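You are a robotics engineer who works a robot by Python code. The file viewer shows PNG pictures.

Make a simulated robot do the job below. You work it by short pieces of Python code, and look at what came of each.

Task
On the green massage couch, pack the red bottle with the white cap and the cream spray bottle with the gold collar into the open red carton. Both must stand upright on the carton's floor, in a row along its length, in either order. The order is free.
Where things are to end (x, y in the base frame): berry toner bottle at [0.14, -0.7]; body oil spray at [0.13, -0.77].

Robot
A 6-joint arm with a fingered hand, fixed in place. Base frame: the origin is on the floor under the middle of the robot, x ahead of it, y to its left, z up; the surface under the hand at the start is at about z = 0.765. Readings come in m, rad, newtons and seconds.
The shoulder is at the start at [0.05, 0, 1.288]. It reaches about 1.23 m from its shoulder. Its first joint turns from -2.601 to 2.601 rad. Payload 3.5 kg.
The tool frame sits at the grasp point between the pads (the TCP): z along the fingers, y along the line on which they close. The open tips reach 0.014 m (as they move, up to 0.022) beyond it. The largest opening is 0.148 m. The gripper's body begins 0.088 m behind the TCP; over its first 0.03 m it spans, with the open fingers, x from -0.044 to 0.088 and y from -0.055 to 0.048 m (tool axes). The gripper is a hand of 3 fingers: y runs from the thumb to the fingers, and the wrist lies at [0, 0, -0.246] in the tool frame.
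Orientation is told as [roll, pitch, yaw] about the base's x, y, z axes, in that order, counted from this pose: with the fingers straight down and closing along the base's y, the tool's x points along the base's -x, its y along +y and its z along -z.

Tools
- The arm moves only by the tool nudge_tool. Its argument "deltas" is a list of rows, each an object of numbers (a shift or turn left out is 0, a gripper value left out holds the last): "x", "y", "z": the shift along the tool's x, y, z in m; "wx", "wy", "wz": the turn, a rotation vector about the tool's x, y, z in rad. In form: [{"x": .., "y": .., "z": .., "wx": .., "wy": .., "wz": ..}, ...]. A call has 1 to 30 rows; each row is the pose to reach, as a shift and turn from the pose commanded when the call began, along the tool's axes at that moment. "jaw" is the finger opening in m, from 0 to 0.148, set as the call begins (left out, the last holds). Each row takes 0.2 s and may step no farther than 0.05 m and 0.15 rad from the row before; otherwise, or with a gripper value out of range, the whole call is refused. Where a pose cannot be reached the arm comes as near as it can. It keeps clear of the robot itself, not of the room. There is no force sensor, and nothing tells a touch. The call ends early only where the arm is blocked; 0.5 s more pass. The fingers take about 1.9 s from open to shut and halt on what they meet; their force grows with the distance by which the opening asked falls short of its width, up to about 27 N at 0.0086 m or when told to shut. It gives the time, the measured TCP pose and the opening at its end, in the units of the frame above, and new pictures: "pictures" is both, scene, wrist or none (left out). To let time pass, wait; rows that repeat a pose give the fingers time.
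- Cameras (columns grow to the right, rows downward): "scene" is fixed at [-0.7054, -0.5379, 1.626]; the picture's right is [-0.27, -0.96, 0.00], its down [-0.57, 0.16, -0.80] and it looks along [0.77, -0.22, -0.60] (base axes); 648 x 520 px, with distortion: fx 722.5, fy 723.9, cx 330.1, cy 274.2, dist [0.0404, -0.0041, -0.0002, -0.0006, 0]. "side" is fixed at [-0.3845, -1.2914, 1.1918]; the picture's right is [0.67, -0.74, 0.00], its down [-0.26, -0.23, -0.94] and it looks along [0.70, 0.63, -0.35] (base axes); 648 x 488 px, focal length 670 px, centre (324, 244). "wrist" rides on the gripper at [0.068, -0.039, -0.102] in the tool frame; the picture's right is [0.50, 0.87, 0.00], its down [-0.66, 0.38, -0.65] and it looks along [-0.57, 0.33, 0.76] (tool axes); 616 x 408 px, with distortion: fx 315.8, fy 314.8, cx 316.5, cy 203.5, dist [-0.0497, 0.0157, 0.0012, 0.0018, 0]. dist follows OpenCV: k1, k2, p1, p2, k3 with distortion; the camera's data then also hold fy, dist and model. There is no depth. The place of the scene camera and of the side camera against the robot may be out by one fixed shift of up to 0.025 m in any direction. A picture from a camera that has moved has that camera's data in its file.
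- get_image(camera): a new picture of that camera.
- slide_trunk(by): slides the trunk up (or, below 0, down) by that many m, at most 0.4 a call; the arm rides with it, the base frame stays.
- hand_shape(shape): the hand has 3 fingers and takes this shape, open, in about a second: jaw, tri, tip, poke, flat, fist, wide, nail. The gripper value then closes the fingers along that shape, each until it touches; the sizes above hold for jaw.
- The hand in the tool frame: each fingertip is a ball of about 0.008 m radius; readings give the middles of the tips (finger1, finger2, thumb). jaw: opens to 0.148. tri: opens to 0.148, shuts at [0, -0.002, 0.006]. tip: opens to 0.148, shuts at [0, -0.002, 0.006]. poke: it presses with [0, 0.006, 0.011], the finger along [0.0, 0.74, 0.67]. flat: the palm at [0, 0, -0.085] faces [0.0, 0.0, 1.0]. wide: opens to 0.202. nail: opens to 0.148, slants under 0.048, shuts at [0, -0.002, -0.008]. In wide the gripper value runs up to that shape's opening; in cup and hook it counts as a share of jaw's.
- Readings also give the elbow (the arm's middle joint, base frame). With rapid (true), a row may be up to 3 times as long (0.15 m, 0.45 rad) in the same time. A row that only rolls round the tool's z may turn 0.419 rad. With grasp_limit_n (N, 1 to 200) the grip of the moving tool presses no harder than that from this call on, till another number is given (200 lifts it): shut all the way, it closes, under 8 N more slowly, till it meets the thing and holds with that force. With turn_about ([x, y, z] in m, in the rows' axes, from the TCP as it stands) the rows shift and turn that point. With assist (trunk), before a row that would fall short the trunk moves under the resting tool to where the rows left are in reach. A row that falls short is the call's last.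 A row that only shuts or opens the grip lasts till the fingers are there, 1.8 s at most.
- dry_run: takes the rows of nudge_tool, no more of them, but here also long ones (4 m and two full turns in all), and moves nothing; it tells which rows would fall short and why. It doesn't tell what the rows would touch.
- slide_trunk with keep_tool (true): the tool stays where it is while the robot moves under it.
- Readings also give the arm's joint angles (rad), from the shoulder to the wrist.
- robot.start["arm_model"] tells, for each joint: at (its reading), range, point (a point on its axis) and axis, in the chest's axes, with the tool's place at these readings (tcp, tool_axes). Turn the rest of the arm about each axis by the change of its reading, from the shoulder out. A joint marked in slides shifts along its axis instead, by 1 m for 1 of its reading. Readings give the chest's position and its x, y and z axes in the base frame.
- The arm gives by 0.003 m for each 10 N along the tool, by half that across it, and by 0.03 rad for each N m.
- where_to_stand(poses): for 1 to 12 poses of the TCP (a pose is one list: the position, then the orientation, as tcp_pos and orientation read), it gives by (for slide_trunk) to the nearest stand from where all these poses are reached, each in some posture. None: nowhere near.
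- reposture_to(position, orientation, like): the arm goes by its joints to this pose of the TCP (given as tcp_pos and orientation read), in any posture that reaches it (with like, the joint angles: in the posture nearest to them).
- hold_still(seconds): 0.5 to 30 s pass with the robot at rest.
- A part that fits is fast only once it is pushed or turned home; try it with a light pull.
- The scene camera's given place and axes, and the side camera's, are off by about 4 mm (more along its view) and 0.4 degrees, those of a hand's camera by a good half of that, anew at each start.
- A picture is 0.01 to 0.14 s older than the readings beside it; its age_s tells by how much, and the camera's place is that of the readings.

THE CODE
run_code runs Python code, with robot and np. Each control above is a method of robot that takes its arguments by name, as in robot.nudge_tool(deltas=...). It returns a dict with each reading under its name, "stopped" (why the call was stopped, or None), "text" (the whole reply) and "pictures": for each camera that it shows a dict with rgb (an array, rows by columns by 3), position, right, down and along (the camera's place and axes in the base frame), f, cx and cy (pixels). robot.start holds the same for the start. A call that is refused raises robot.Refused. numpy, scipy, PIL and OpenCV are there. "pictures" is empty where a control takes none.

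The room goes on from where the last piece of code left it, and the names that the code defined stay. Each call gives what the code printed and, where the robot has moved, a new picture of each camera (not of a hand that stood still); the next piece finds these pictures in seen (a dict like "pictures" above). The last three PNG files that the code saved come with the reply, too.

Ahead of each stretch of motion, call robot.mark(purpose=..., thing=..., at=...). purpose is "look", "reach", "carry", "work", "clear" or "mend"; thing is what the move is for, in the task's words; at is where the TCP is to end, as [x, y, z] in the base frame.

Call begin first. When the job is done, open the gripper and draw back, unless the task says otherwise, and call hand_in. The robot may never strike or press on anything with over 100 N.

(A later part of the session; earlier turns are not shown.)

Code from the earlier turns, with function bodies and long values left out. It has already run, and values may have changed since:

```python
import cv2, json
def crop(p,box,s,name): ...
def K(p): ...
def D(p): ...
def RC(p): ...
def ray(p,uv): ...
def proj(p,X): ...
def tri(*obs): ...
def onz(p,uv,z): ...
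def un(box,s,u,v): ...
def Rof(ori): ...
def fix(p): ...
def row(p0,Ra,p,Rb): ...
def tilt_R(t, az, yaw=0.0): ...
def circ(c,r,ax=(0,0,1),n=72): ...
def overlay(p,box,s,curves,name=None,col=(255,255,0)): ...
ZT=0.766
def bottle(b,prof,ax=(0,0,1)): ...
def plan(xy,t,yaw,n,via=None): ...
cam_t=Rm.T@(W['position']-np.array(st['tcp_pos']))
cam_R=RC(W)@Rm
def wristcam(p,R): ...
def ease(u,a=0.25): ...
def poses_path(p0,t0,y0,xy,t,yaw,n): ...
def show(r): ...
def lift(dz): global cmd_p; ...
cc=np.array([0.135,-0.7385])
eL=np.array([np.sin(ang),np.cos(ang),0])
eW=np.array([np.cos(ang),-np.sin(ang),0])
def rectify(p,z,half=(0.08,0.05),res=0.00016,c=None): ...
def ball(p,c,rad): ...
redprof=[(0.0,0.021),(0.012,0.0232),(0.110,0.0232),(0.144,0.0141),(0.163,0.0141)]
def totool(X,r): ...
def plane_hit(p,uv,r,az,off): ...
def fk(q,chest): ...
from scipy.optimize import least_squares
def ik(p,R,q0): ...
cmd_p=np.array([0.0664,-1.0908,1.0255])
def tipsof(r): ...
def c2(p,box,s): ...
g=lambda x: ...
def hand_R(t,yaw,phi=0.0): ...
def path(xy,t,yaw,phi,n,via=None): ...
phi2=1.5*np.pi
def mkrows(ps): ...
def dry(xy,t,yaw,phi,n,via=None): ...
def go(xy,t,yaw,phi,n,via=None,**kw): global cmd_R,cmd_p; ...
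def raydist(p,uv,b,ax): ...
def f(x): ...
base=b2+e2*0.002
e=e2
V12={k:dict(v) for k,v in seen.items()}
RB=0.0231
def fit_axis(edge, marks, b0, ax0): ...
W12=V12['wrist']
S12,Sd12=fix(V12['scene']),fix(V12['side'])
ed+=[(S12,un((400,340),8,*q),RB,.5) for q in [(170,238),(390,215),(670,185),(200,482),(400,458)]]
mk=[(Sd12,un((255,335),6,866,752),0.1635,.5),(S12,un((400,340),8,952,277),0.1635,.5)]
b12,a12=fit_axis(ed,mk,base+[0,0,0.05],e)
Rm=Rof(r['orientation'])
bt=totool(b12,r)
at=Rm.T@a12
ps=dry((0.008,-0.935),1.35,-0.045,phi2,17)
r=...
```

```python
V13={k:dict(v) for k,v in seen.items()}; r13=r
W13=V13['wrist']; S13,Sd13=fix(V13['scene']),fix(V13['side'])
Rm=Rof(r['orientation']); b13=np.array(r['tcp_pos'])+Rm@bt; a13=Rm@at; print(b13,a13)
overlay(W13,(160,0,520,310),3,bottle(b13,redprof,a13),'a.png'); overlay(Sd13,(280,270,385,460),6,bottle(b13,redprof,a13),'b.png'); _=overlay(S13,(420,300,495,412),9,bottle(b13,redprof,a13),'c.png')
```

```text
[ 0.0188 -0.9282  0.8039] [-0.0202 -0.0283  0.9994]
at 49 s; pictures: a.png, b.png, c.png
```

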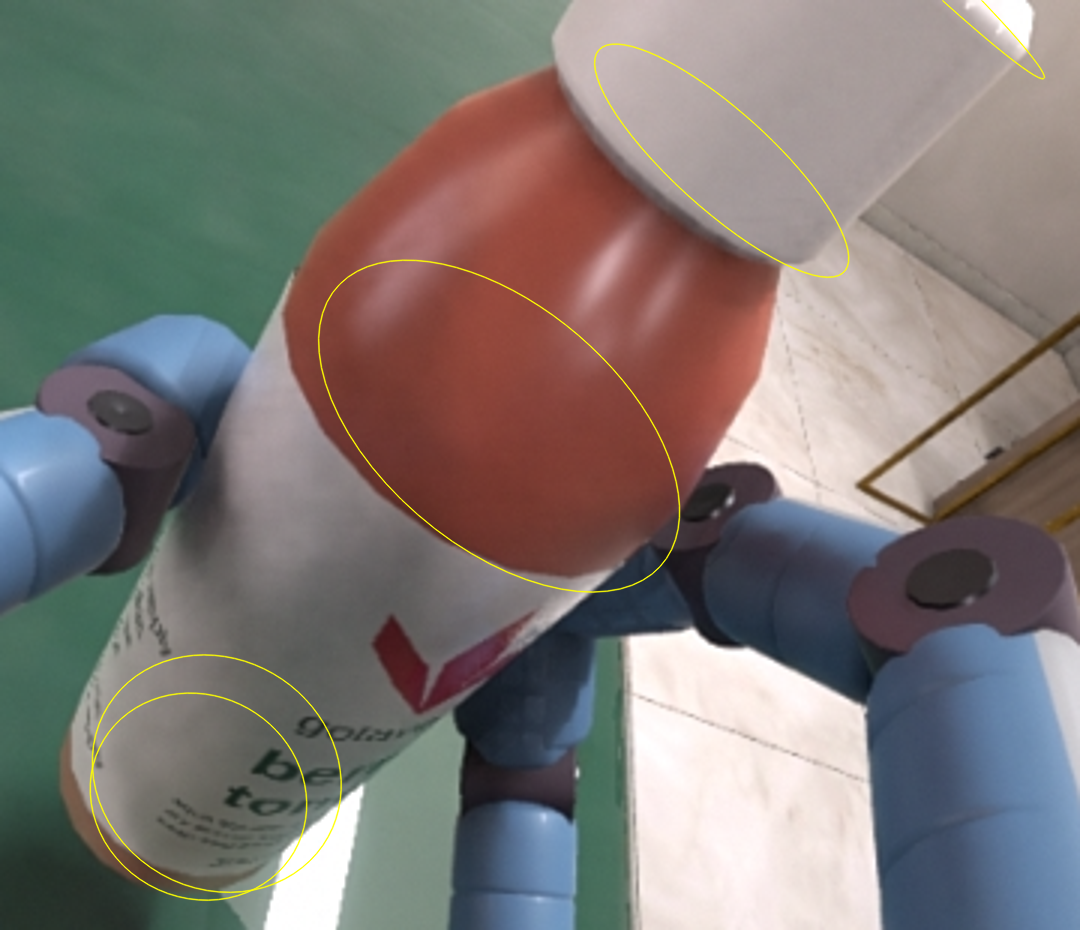

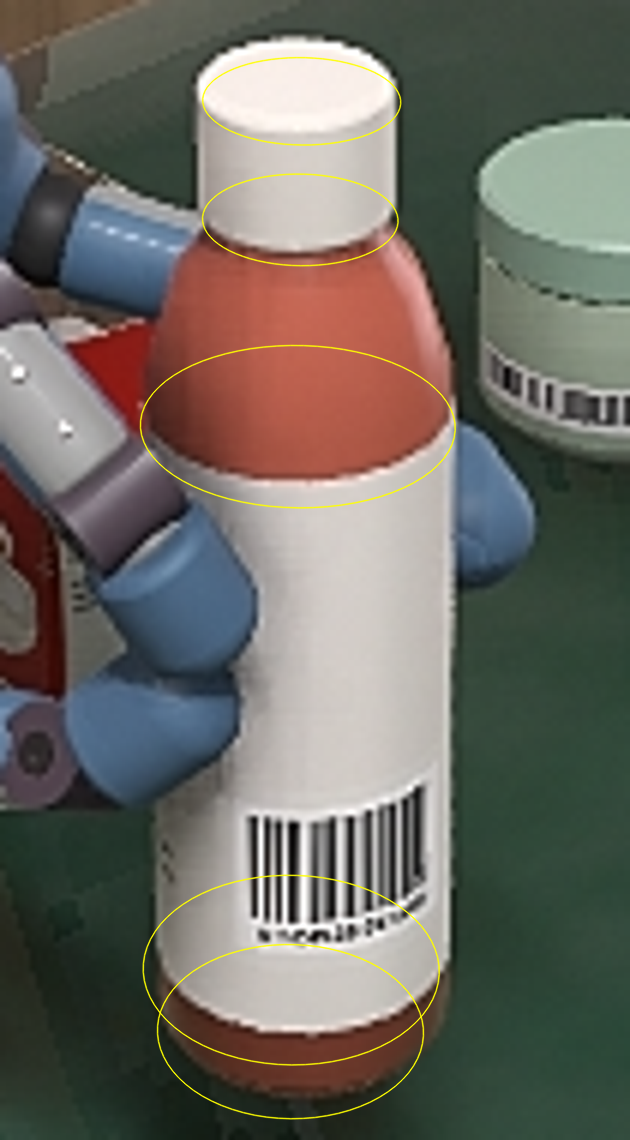

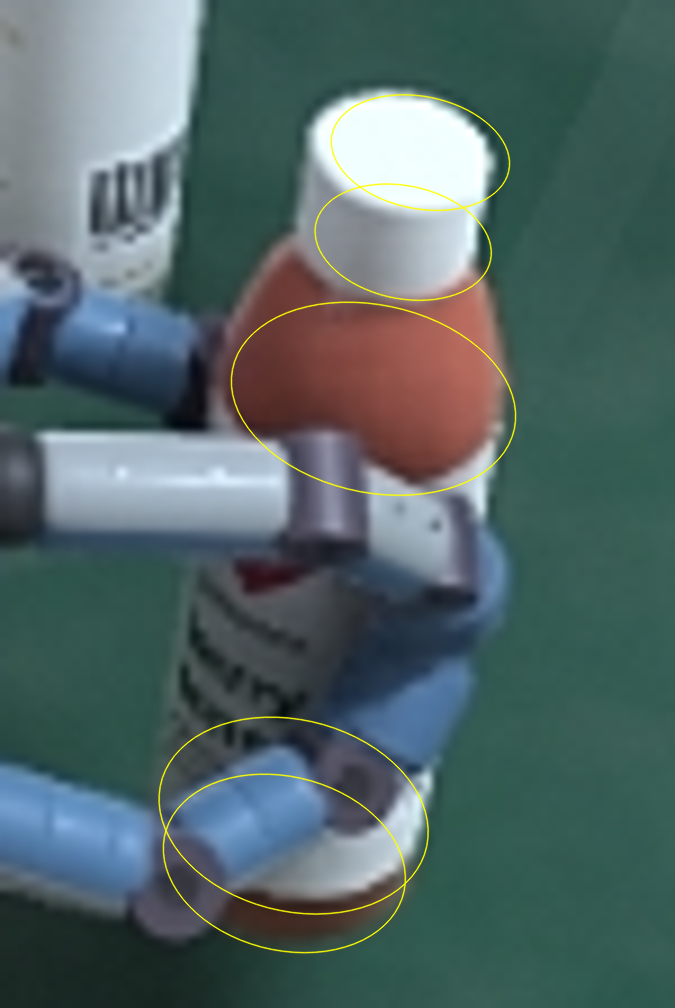

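```python
ed=[(W13,un((160,0),3,*q),RB,1) for q in [(296,268),(215,430),(155,550),(72,722),(618,572),(490,678),(385,768),(268,868)]]
ed+=[(Sd13,un((280,270),6,*q),RB,.7) for q in [(146,440),(160,960),(455,420),(453,700),(449,960)]]
ed+=[(S13,un((420,300),9,*q),RB,.5) for q in [(210,410),(175,680),(158,780),(501,430),(432,790)]]
mk=[(Sd13,un((280,270),6,297,85),0.1635,.7),(S13,un((420,300),9,400,148),0.1635,.5)]
b13,a13=fit_axis(ed,mk,b13,a13); print(b13,a13)
print(fit_axis(ed[8:],mk,b13,a13))
print(fit_axis(ed[:8],mk,b13,a13))
```

```text
res mm [ 0.6  0.5  0.5  0.2 -0.3 -0.5 -0.4 -0.2  0.6  0.5 -0.8 -0.8 -1.  -0.3
 -0.6 -0.4  0.8  0.4  0.4 -0.   0.6 -0.1  0.6 -0.5]
[ 0.0229 -0.9291  0.8031] [-0.0214 -0.0038  0.9998]
res mm [-0.2 -0.3 -0.1 -0.1 -0.3  0.2 -0.2  0.   0.2 -0.   0.1 -0.2 -0.1  0.1
  0.3 -0. ]
(array([ 0.0213, -0.9291,  0.804 ]), array([-0.0232, -0.0058,  0.9997]))
res mm [ 0.3  0.2  0.1 -0.3 -0.1 -0.3 -0.1  0.2  0.4 -0.   0.7 -0.2  0.6 -0.6]
(array([ 0.0234, -0.9292,  0.803 ]), array([-0.0231, -0.0028,  0.9997]))
at 49 s; pictures: none, as the robot has not moved
```

```python
r=lift(-0.0385)
```

```text
{'stopped': None, 'time': 50.0, 'tcp_pos': [0.0062, -0.932, 0.8486], 'orientation': [0.001, 1.353, 1.523], 'gripper_width': 0.0488, 'fingertips': [[0.0054, 0.0133, -0.0014], [-0.008, 0.0133, -0.0006], [-0.0002, -0.0385, 0.006]], 'joint angles': [1.616, 0.0, 0.127, 0.127, -0.009, -0.218, 1.58], 'chest position': [-0.0, -0.0007, 0.9024]}
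cmd [ 0.008  -0.935   0.8475]
at 50 s; pictures: scene, wrist, side
```

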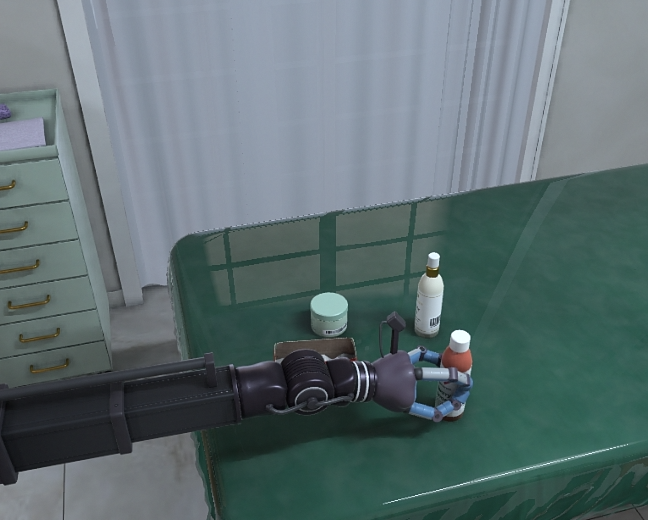

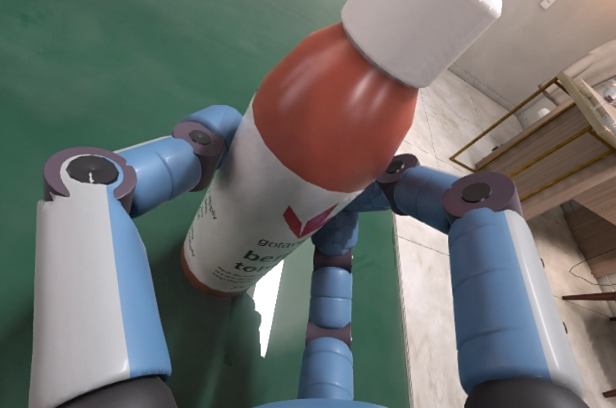

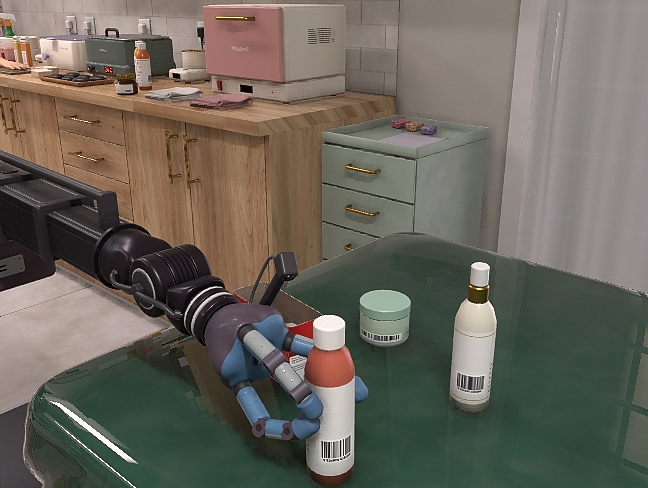

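```python
V14={k:dict(v) for k,v in seen.items()}; r14=r
S14,Sd14=fix(V14['scene']),fix(V14['side'])
def shift(pa,pb,box,guess,sr=6):
    a=cv2.cvtColor(pa['rgb'],cv2.COLOR_RGB2GRAY).astype(np.float32); b=cv2.cvtColor(pb['rgb'],cv2.COLOR_RGB2GRAY).astype(np.float32)
    T=a[box[1]:box[3],box[0]:box[2]]; gx,gy=int(round(guess[0])),int(round(guess[1]))
    I=b[box[1]+gy-sr:box[3]+gy+sr,box[0]+gx-sr:box[2]+gx+sr]
    k=8; m=cv2.matchTemplate(cv2.resize(I,None,fx=k,fy=k,interpolation=cv2.INTER_CUBIC),cv2.resize(T,None,fx=k,fy=k,interpolation=cv2.INTER_CUBIC),cv2.TM_CCOEFF_NORMED)
    _,v,_,l=cv2.minMaxLoc(m); return np.array([gx-sr+l[0]/k,gy-sr+l[1]/k]),v
d1=shift(Sd13,Sd14,(311,274,348,312),(0,39)); d2=shift(S13,S14,(451,308,477,334),(-3,19)); print(d1,d2)
u1=np.array(un((280,270),6,297,85)); u2=np.array(un((420,300),9,400,148))
print(tri((Sd13,u1),(S13,u2))[0],tri((Sd14,u1+d1[0]),(S14,u2+d2[0]))[0])
crop(V14['side'],(280,400,385,488),8,'a.png')
```

```text
(array([-0.375, 38.625]), 0.9496383666992188) (array([-3.75 , 19.625]), 0.9851451516151428)
[ 0.0173 -0.93    0.9673] [ 0.0182 -0.9289  0.9295]
at 50 s; pictures: a.png
```

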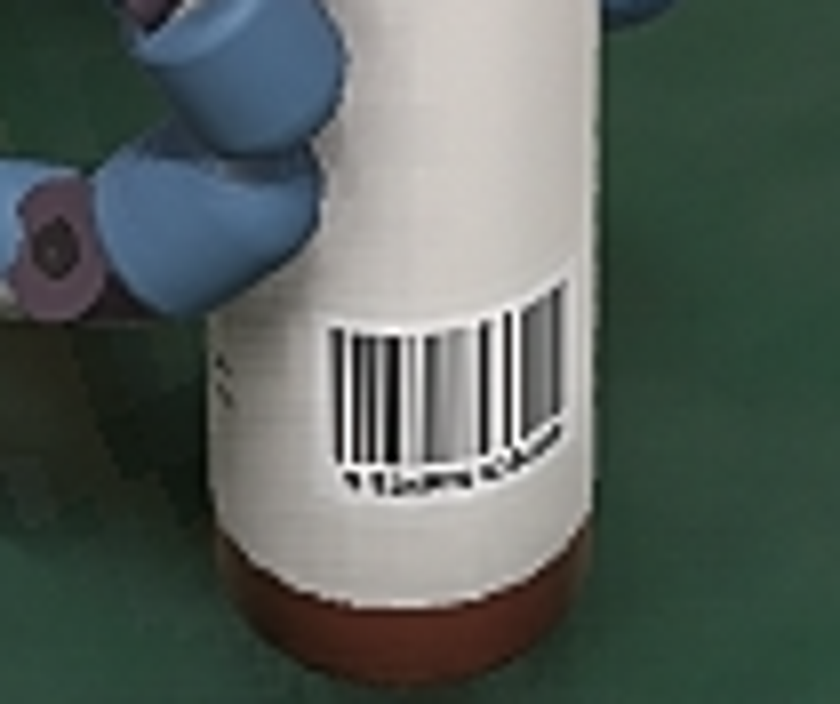

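```python
r=robot.nudge_tool(deltas=[{'x':0.0}],jaw=0.0,grasp_limit_n=3); show(r)
r=robot.nudge_tool(deltas=[{'x':0.0}],jaw=0.11); show(r)
```

```text
{'stopped': None, 'time': 50.7, 'tcp_pos': [0.0064, -0.9318, 0.8486], 'orientation': [-0.004, 1.349, 1.522], 'gripper_width': 0.0497, 'fingertips': [[0.014, 0.0135, 0.0029], [-0.0159, 0.0153, 0.002], [-0.0002, -0.0385, 0.006]], 'joint angles': [1.616, 0.0, 0.127, 0.127, -0.007, -0.22, 1.58], 'chest position': [0.0001, -0.0007, 0.9026]}
{'stopped': None, 'time': 52.5, 'tcp_pos': [0.0083, -0.9334, 0.8482], 'orientation': [-0.003, 1.348, 1.519], 'gripper_width': 0.1102, 'fingertips': [[0.0542, 0.0312, 0.0059], [-0.0536, 0.0303, 0.0059], [-0.0006, -0.064, 0.0062]], 'joint angles': [1.616, 0.0, 0.127, 0.127, -0.007, -0.223, 1.58], 'chest position': [-0.0, -0.0007, 0.9026]}
at 53 s; pictures: scene, wrist, side
```

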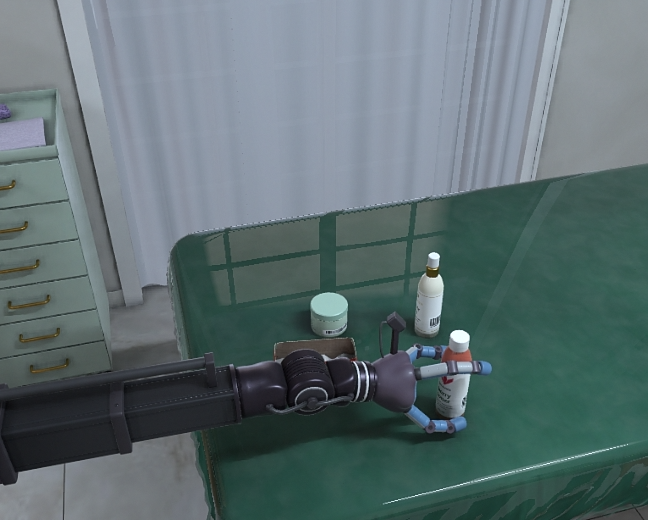

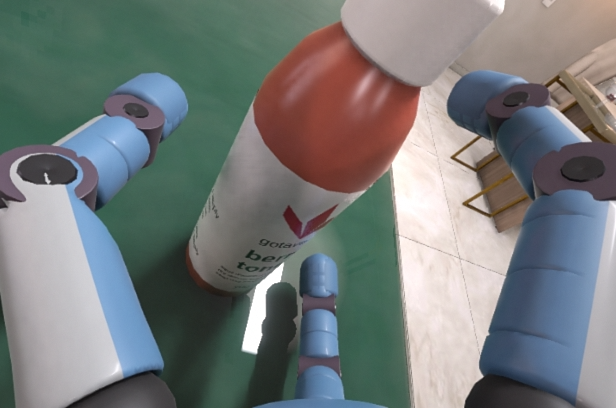

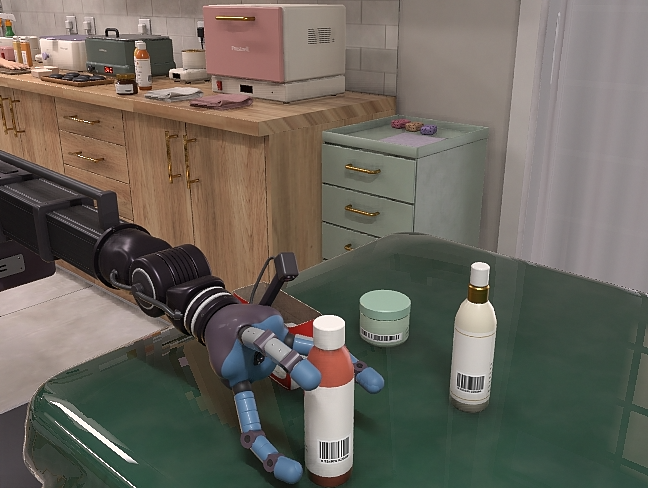

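```python
V15={k:dict(v) for k,v in seen.items()}; r15=r
S15,Sd15=fix(V15['scene']),fix(V15['side'])
d3=shift(Sd13,Sd15,(311,274,348,312),(0,39)); d4=shift(S13,S15,(451,308,477,334),(-3,19))
top=tri((Sd15,u1+d3[0]),(S15,u2+d4[0]))[0]; print(top)
robot.mark(purpose="reach",thing="red bottle with the white cap",at=[0.019,-0.929,0.875])
r=lift(0.305)
phi3=np.radians(307.0)
r=go((top[0]+0.001,top[1]-0.0015),0.0,-0.045,phi3,16,jaw=0.076)
```

```text
[ 0.0188 -0.9282  0.9291]
{'stopped': None, 'time': 56.4, 'tcp_pos': [0.0075, -0.9345, 1.1522], 'orientation': [-0.004, 1.353, 1.521], 'gripper_width': 0.1104, 'fingertips': [[0.0544, 0.0314, 0.007], [-0.0536, 0.0303, 0.0059], [-0.0006, -0.064, 0.0062]], 'joint angles': [1.616, 0.0, 0.127, 0.127, -0.007, -0.218, 1.58], 'chest position': [-0.0008, 0.0002, 1.2049]}
cmd [ 0.008  -0.935   1.1525]
{'stopped': None, 'time': 60.2, 'tcp_pos': [0.0187, -0.928, 0.9613], 'orientation': [-0.001, 0.001, 0.879], 'gripper_width': 0.0757, 'fingertips': [[0.039, 0.0219, 0.006], [-0.0381, 0.0222, 0.0058], [0.0001, -0.0455, 0.006]], 'joint angles': [1.604, 0.0, 0.244, 0.244, 0.0, -1.567, 2.227], 'chest position': [0.0008, -0.0006, 1.207]}
cmd [ 0.0198 -0.9297  0.9606] err [-0.0011  0.0017  0.0007] [-0.0014 -0.0001 -0.001 ]
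at 60 s; pictures: scene, wrist, side
```

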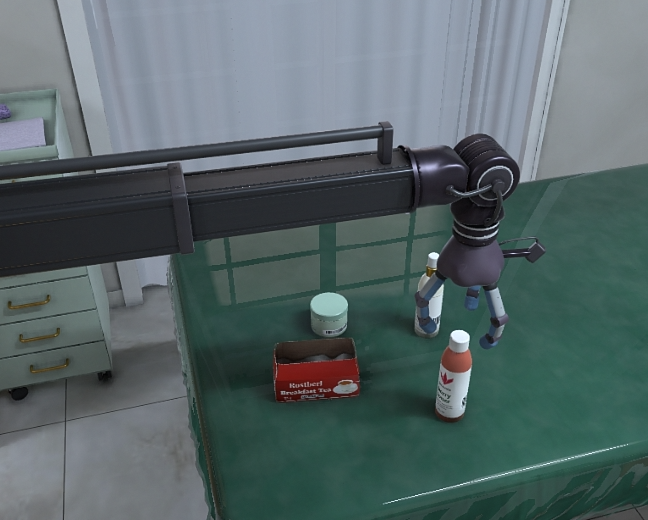

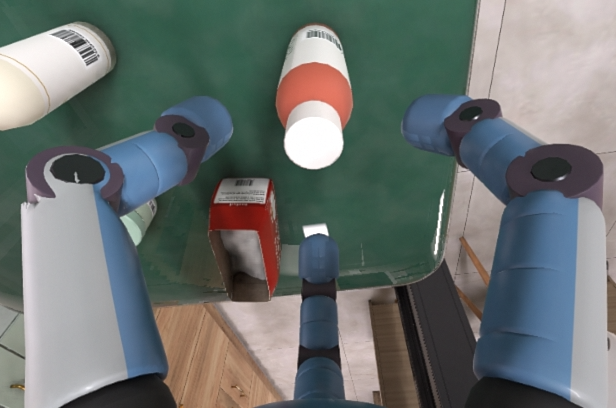

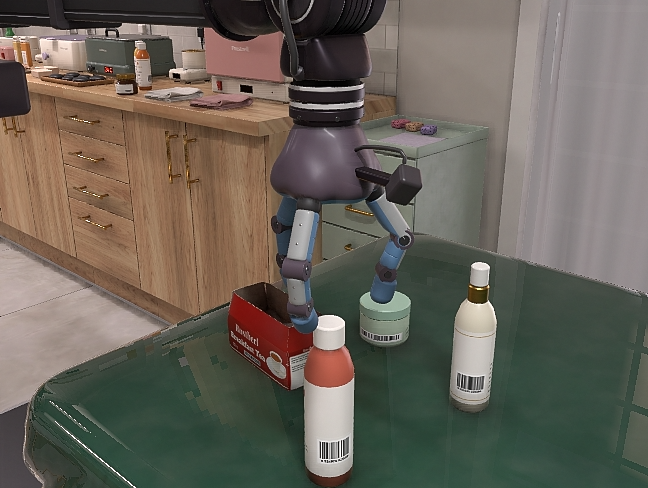

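```python
V16={k:dict(v) for k,v in seen.items()}; r16=r; W16=V16['wrist']
ZT=0.7655
print(W16['position'],np.array(r['tcp_pos'])+Rof(r['orientation'])@cam_t)
redprof=[(0.0,0.021),(0.012,0.0231),(0.111,0.0231),(0.144,0.0141),(0.1635,0.0141)]
tips=tipsof(r)
overlay(W16,(255,10,375,180),6,bottle(np.array([top[0],top[1],ZT]),redprof),'a.png')
rim=np.array([[*(cc-0.0015*eW[:2]+a*eL[:2]+(b-0.0145*a)*eW[:2]),0.846] for a,b in [(0.064,0.0255),(-0.064,0.0255),(-0.064,-0.0255),(0.064,-0.0255),(0.064,0.0255)]])
_=overlay(W16,(195,170,300,310),7,[rim],'b.png')
```

```text
[ 0.0048 -1.0055  1.0617] [ 0.006  -1.0034  1.0629]
at 60 s; pictures: a.png, b.png
```

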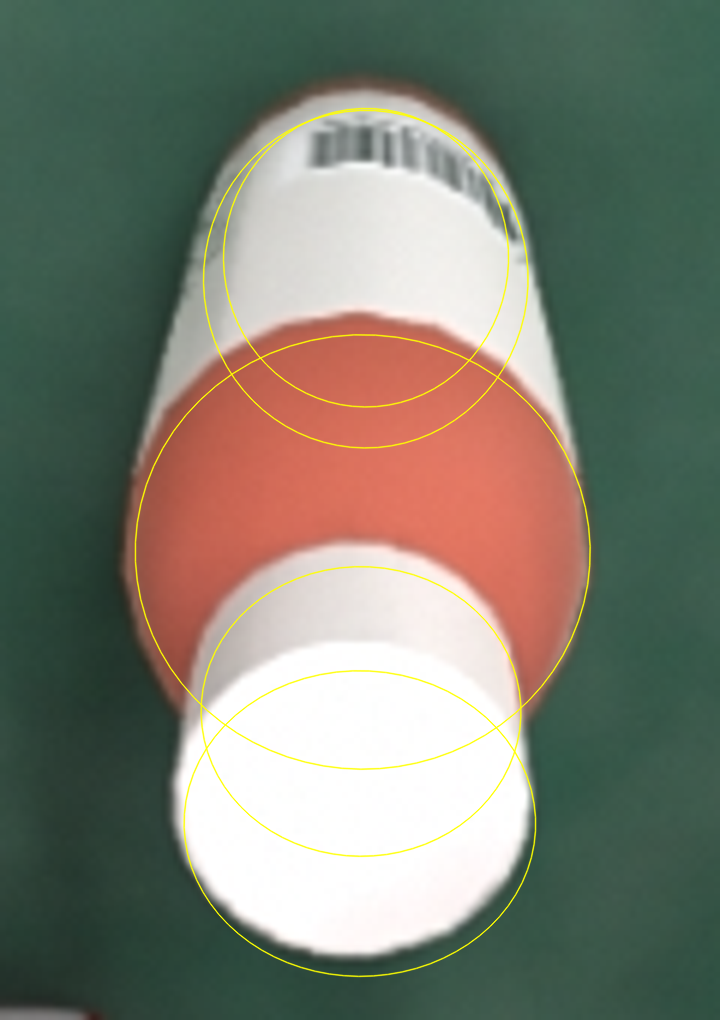

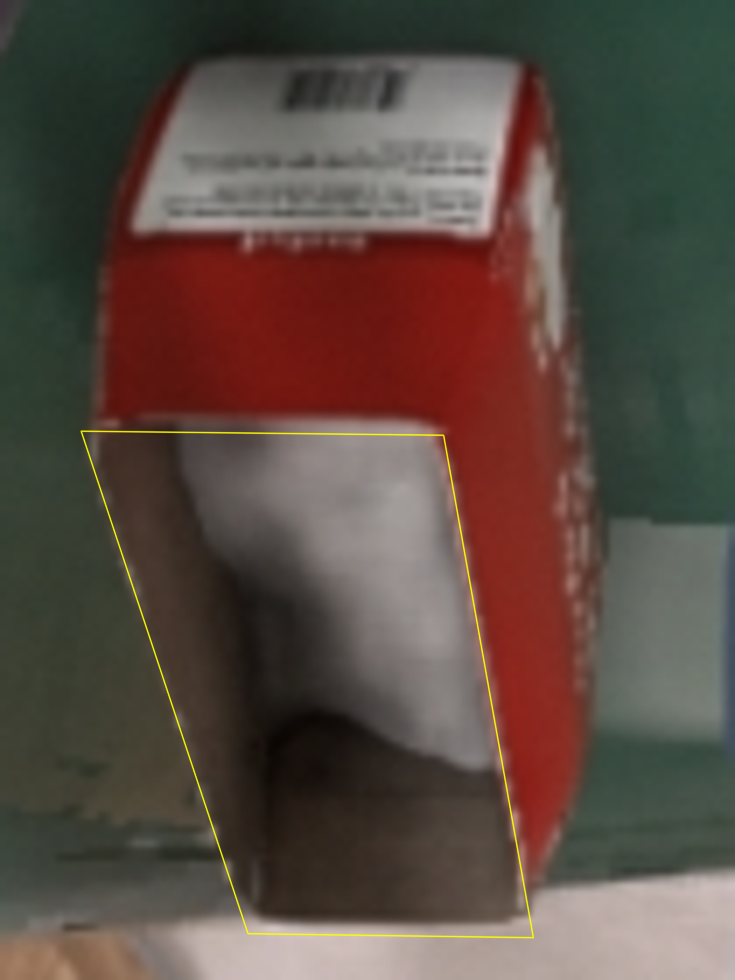

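```python
cam_t=np.array([0.068,-0.039,-0.102])
def toolcam(p):
    q=dict(p); q['position']=cam_t.copy(); q['right'],q['down'],q['along']=cam_R; return q
print(cam_R)
T16=toolcam(W16)
zcap=0.9612-0.929
pts=np.array([onz(T16,un((255,10),6,*q),zcap) for q in [(174,800),(200,880),(270,938),(355,957),(440,935),(505,880),(531,800),(355,643),(260,665),(450,665)]])
A=np.c_[2*pts[:,:2],np.ones(len(pts))]; s=np.linalg.lstsq(A,(pts[:,:2]**2).sum(1),rcond=None)[0]
print('cap in tool',s[:2],np.sqrt(s[2]+s[0]**2+s[1]**2),'world offset',Rof(r['orientation'])@np.r_[s[:2],0])
ft=np.array(r['fingertips'])
_=overlay(T16,(150,80,480,300),3,[ball(T16,t,0.008) for t in ft],'a.png')
```

```text
[[ 0.4998  0.8661  0.0001]
 [-0.6555  0.3782 -0.6537]
 [-0.5662  0.3267  0.7569]]
cap in tool [-0.0002 -0.0015] 0.014417661616726826 world offset [ 0.0013 -0.0008  0.    ]
at 60 s; pictures: a.png
```

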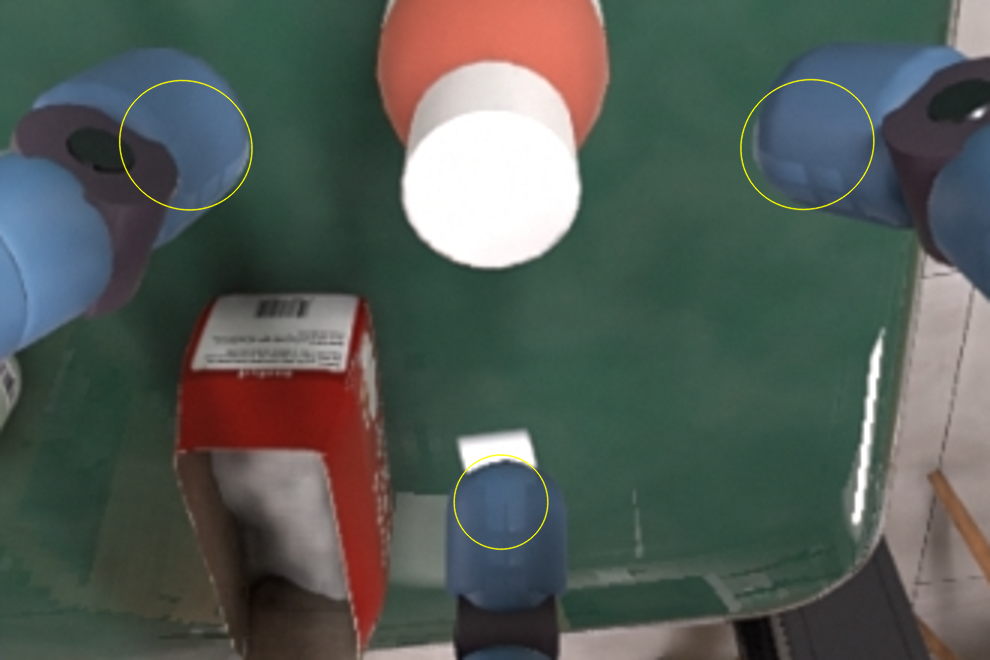

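```python
r=go(cmd_p[:2]+[0.002,-0.0005],0.0,-0.045,phi3,2)
r=lift(0.872-cmd_p[2])
r=robot.nudge_tool(deltas=[{'x':0.0}],jaw=0.0,grasp_limit_n=20); show(r)
```

```text
{'stopped': None, 'time': 60.9, 'tcp_pos': [0.0191, -0.9294, 0.96], 'orientation': [-0.002, 0.004, 0.88], 'gripper_width': 0.0757, 'fingertips': [[0.039, 0.0219, 0.006], [-0.0381, 0.0222, 0.0058], [0.0001, -0.0455, 0.006]], 'joint angles': [1.602, 0.0, 0.244, 0.244, 0.0, -1.567, 2.229], 'chest position': [0.0008, -0.0006, 1.207]}
cmd [ 0.0218 -0.9302  0.9606] err [-0.0027  0.0008 -0.0006] [-0.0044  0.001  -0.    ]
{'stopped': None, 'time': 62.4, 'tcp_pos': [0.0204, -0.928, 0.8731], 'orientation': [-0.002, 0.004, 0.88], 'gripper_width': 0.0757, 'fingertips': [[0.039, 0.0219, 0.006], [-0.0381, 0.0222, 0.0058], [0.0001, -0.0455, 0.006]], 'joint angles': [1.602, 0.0, 0.244, 0.244, 0.0, -1.567, 2.229], 'chest position': [0.0004, -0.0009, 1.1175]}
cmd [ 0.0218 -0.9302  0.872 ]
{'stopped': None, 'time': 64.3, 'tcp_pos': [0.0204, -0.9283, 0.8731], 'orientation': [-0.002, 0.004, 0.88], 'gripper_width': 0.0407, 'fingertips': [[0.0235, 0.0146, 0.0064], [-0.0248, 0.0149, 0.0048], [-0.0002, -0.0259, 0.0051]], 'joint angles': [1.602, 0.0, 0.244, 0.244, 0.0, -1.567, 2.229], 'chest position': [0.0004, -0.001, 1.1176]}
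at 64 s; pictures: scene, wrist, side
```

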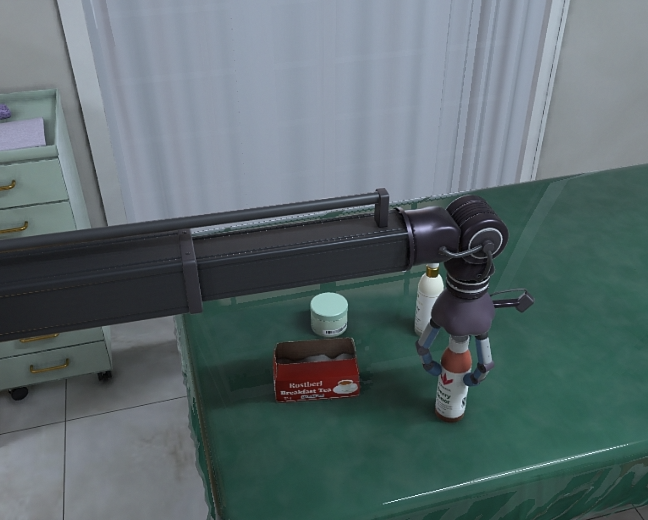

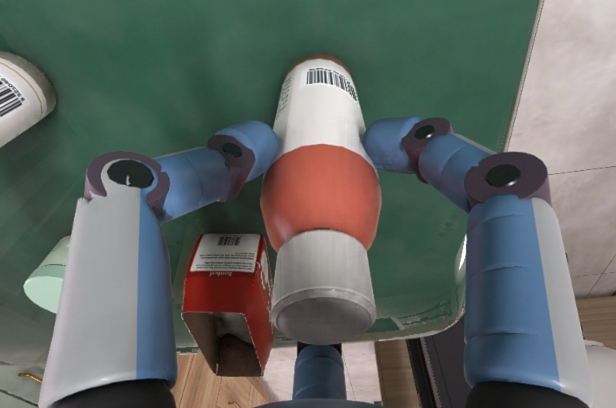

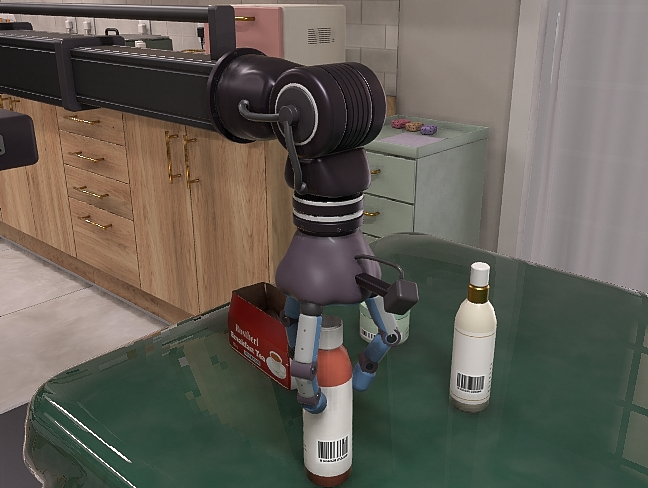

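```python
V17={k:dict(v) for k,v in seen.items()}; r17=r
robot.mark(purpose="carry",thing="red bottle with the white cap",at=[0.14,-0.705,0.915])
r=lift(0.02)
w=robot.get_image(camera='wrist')['pictures']['wrist']
d=shift(V17['wrist'],w,(300,62,360,104),(0,0),8); d2=shift(V17['wrist'],w,(290,215,360,250),(0,0),8); print(d,d2)
if r['gripper_width']>0.038 and np.abs(d[0]).max()<5 and np.abs(d2[0]).max()<5: r=lift(0.075)
```

```text
{'stopped': None, 'time': 65.2, 'tcp_pos': [0.0197, -0.9292, 0.8906], 'orientation': [-0.002, 0.004, 0.88], 'gripper_width': 0.0407, 'fingertips': [[0.0235, 0.0146, 0.0064], [-0.0249, 0.0148, 0.005], [-0.0002, -0.0259, 0.0051]], 'joint angles': [1.602, 0.0, 0.244, 0.244, 0.0, -1.567, 2.229], 'chest position': [0.0008, -0.0007, 1.1377]}
cmd [ 0.0218 -0.9302  0.892 ]
(array([0., 0.]), 0.9876222014427185) (array([-0.25,  0.  ]), 0.9982361197471619)
{'stopped': None, 'time': 66.8, 'tcp_pos': [0.0201, -0.9286, 0.9672], 'orientation': [-0.002, 0.004, 0.88], 'gripper_width': 0.0408, 'fingertips': [[0.0241, 0.0145, 0.0065], [-0.0249, 0.0148, 0.005], [0.0003, -0.0274, 0.0055]], 'joint angles': [1.602, 0.0, 0.244, 0.244, 0.0, -1.567, 2.229], 'chest position': [-0.0002, -0.0014, 1.2119]}
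cmd [ 0.0218 -0.9302  0.967 ]
at 67 s; pictures: scene, wrist, side
```

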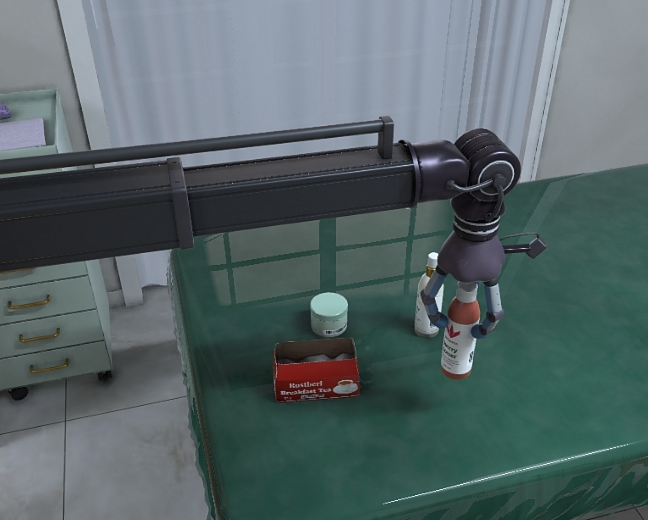

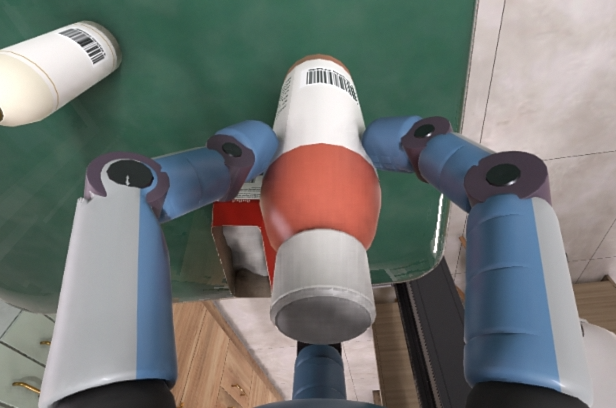

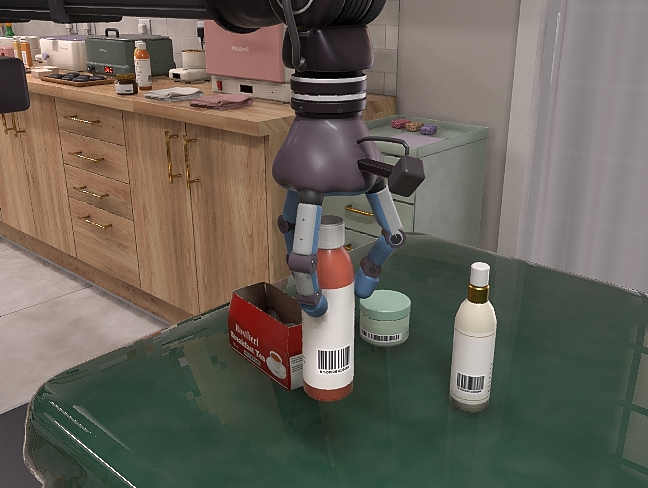

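```python
from scipy.ndimage import map_coordinates
V18={k:dict(v) for k,v in seen.items()}; r18=r
def edges(p,b,a,R,hs,sides=(1,-1),span=5,ch=None):
    img=p['rgb'].astype(float); gimg=img[...,0]*0.7+img[...,1]*0.15+img[...,2]*0.15 if ch is None else img@np.array(ch)
    out=[]
    for h in hs:
        c=b+a*h; v=p['position']-c; v=v-a*(v@a); d=np.linalg.norm(v); v/=d; w=np.cross(a,v)
        for s in sides:
            nrm=v*(R/d)+s*w*np.sqrt(1-(R/d)**2); X=c+R*nrm
            q=proj(p,[X,X+a*0.003,X+nrm*0.001]); tg=q[1]-q[0]; tg/=np.linalg.norm(tg); nn=np.array([-tg[1],tg[0]]); nn*=np.sign(nn@(q[2]-q[0]))
            ts=np.arange(-span,span+0.01,0.1); prof=0
            for o in (-1.5,-0.75,0,0.75,1.5):
                P_=q[0]+o*tg+ts[:,None]*nn; prof=prof+map_coordinates(gimg,[P_[:,1],P_[:,0]],order=3,mode='nearest')/5
            g=-(prof[10:]-prof[:-10]); i=np.argmax(g); out.append((p,q[0]+ts[i+5]*nn,R,g[i]))
    return out
T18=toolcam(V18['wrist'])
bt=np.array([0,0,0.1065]); at=np.array([0,0,-1.])
ed=edges(T18,bt,at,RB,[0.02,0.035,0.05,0.065,0.078],span=7)
for x in ed: print(x[1],round(x[3]))
crop(T18,(245,45,395,350),4,'a.png')
Rm=Rof(r['orientation']); tp=np.array(r['tcp_pos'])
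S18,Sd18=fix(V18['scene']),fix(V18['side'])
overlay(T18,(245,45,395,350),4,bottle(bt,redprof,at),'a.png')
overlay(Sd18,(285,205,385,410),5,bottle(tp+Rm@bt,redprof,Rm@at),'b.png'); _=overlay(S18,(420,275,505,385),9,bottle(tp+Rm@bt,redprof,Rm@at),'c.png')
```

```text
[280.6889  89.9013] 57
[355.0614  89.2441] 98
[278.6799  99.8165] 57
[357.7853  98.985 ] 95
[276.2476 111.0795] 69
[360.7328 110.1238] 86
[273.2247 123.9714] 72
[363.8762 122.9888] 68
[263.1306 135.1001] 0
[358.6272 137.7707] 63
at 67 s; pictures: a.png, b.png, c.png
```

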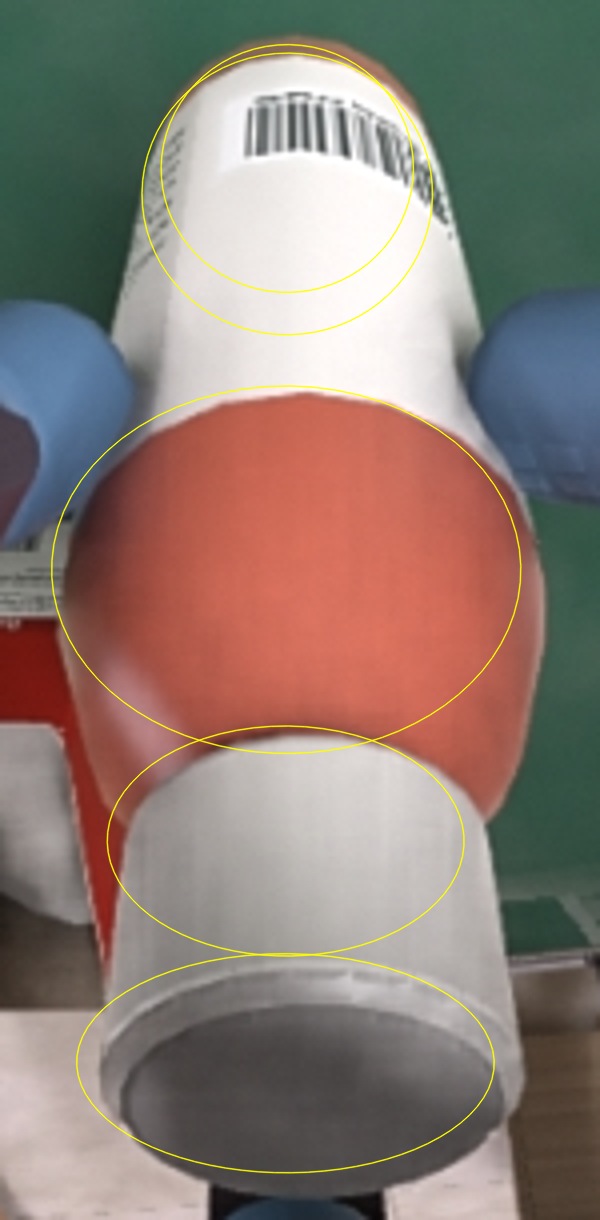

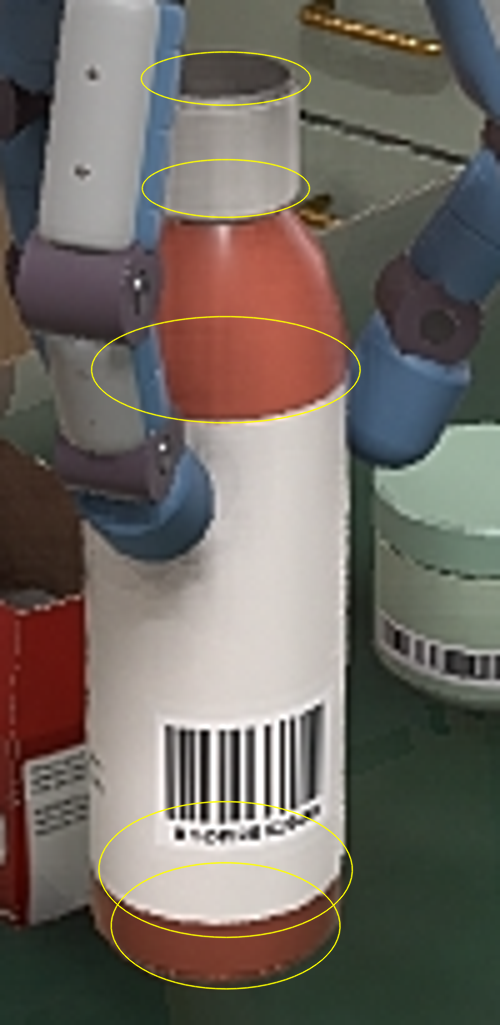

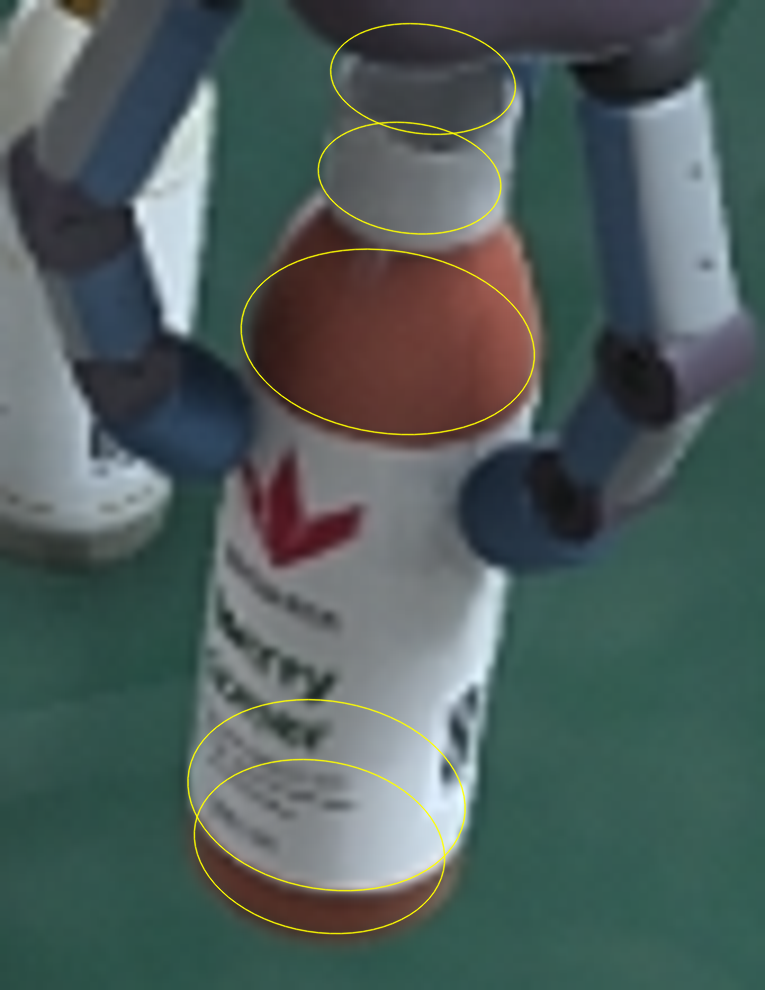

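```python
r=go((0.1412,-0.7058),0.0,-0.045,phi3,16)
```

```text
{'stopped': None, 'time': 69.7, 'tcp_pos': [0.1119, -0.7625, 0.9668], 'orientation': [-0.002, 0.004, 0.88], 'gripper_width': 0.0406, 'fingertips': [[0.0252, 0.0132, 0.0057], [-0.0241, 0.0141, 0.0051], [0.0003, -0.0274, 0.0055]], 'joint angles': [1.491, 0.0, 0.162, 0.162, -0.002, -1.567, 2.342], 'chest position': [-0.0002, -0.0014, 1.2122]}
cmd [ 0.1412 -0.7058  0.967 ] err [-0.0293 -0.0567 -0.0002] [-0.0044  0.001  -0.    ]
at 70 s; pictures: scene, wrist, side
```

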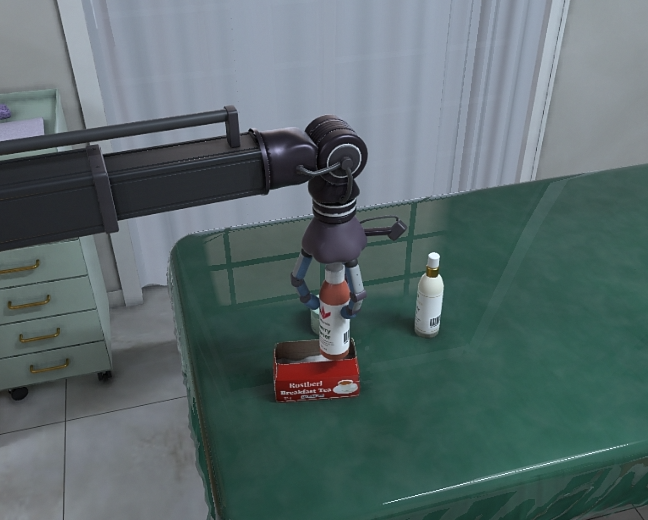

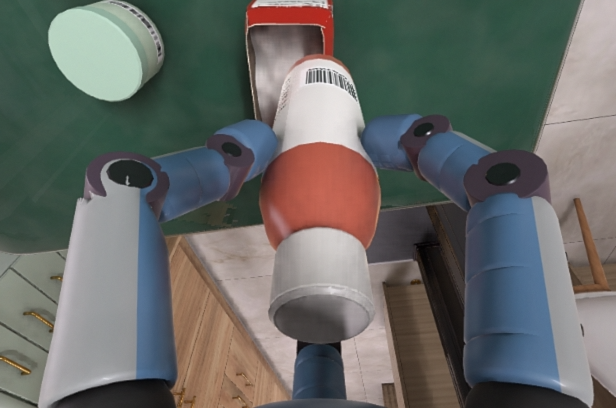

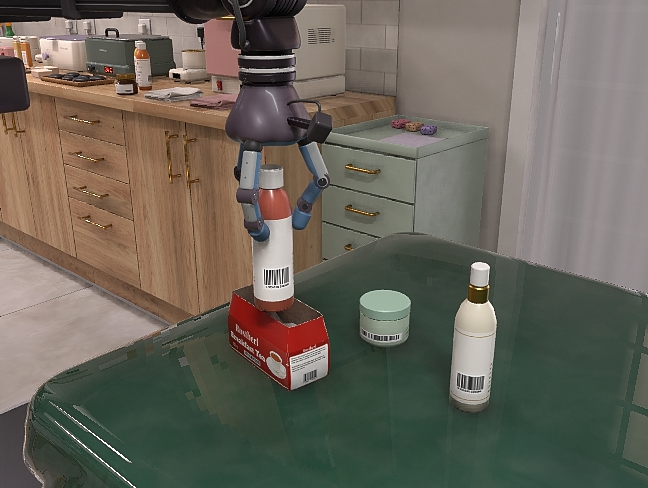

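```python
print(r['text']); V19={k:dict(v) for k,v in seen.items()}; r19=r
a=np.array([0.0218,-0.9302]); b=np.array([0.1412,-0.7058])
print([ (k,(a+(b-a)*ease(k/16)).round(4).tolist()) for k in range(9,14)])
```

```text
time: 69.7
tcp_pos: [0.1119, -0.7625, 0.9668]
orientation: [-0.002, 0.004, 0.88]
gripper_width: 0.0406
shape: jaw
fingertips: [[0.0252, 0.0132, 0.0057], [-0.0241, 0.0141, 0.0051], [0.0003, -0.0274, 0.0055]]
joint angles: [1.491, 0.0, 0.162, 0.162, -0.002, -1.567, 2.342]
elbow: [0.1038, -0.6623, 1.2132]
out of reach, approached as far as the arm can: row 12 (row 12: the arm can't take that pose from this posture; short by 0.022 m and 0.0 rad)
joints allow a turn about the tool's z of: [0.524, -5.236]
trunk travel left (down, up): [-0.728, 0.242]
chest position: [-0.0002, -0.0014, 1.2122]
chest axes: [[1.0, 0.0, 0.0], [0.0, 1.0, 0.0003], [0.0, -0.0003, 1.0]]
[(9, [0.0914, -0.7993]), (10, [0.1014, -0.7806]), (11, [0.1114, -0.7619]), (12, [0.1213, -0.7432]), (13, [0.13, -0.7268])]
at 70 s; pictures: none, as the robot has not moved
```

```python
z0=robot.dry_run(deltas=[{'x':0.0}]); k=[k for k in z0 if k.startswith('fingertips')][0]
Rm=Rof(r['orientation']); print('commanded pose',(np.array(z0[k])-np.array(r['fingertips'])@Rm.T).mean(0))
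cmd_p=np.array([0.1114,-0.7619,0.967])
for n_ in (5,6,7): dry((0.1405,-0.7052),0.0,-0.045,phi3,n_)
def wcam(p,r):
    q=dict(p); Rm=Rof(r['orientation']); q['position']=np.array(r['tcp_pos'])+Rm@cam_t; q['right'],q['down'],q['along']=cam_R@Rm.T; return q
W19=wcam(V19['wrist'],r19)
_=overlay(W19,(230,0,380,140),7,[rim],'a.png')
```

```text
commanded pose [ 0.1096 -0.7613  0.9688]
every row is in reach
fingertips at the last pose, as now bent (base frame): [[0.113, -0.716, 0.963], [0.143, -0.677, 0.964], [0.159, -0.722, 0.963]]
max step 0.016995058105225787 0.0
every row is in reach
fingertips at the last pose, as now bent (base frame): [[0.113, -0.716, 0.963], [0.143, -0.677, 0.964], [0.159, -0.722, 0.963]]
max step 0.01416254842102143 0.0
every row is in reach
fingertips at the last pose, as now bent (base frame): [[0.113, -0.716, 0.963], [0.143, -0.677, 0.964], [0.159, -0.722, 0.963]]
max step 0.01213932721801844 0.0
at 70 s; pictures: scene, wrist, side, a.png
```

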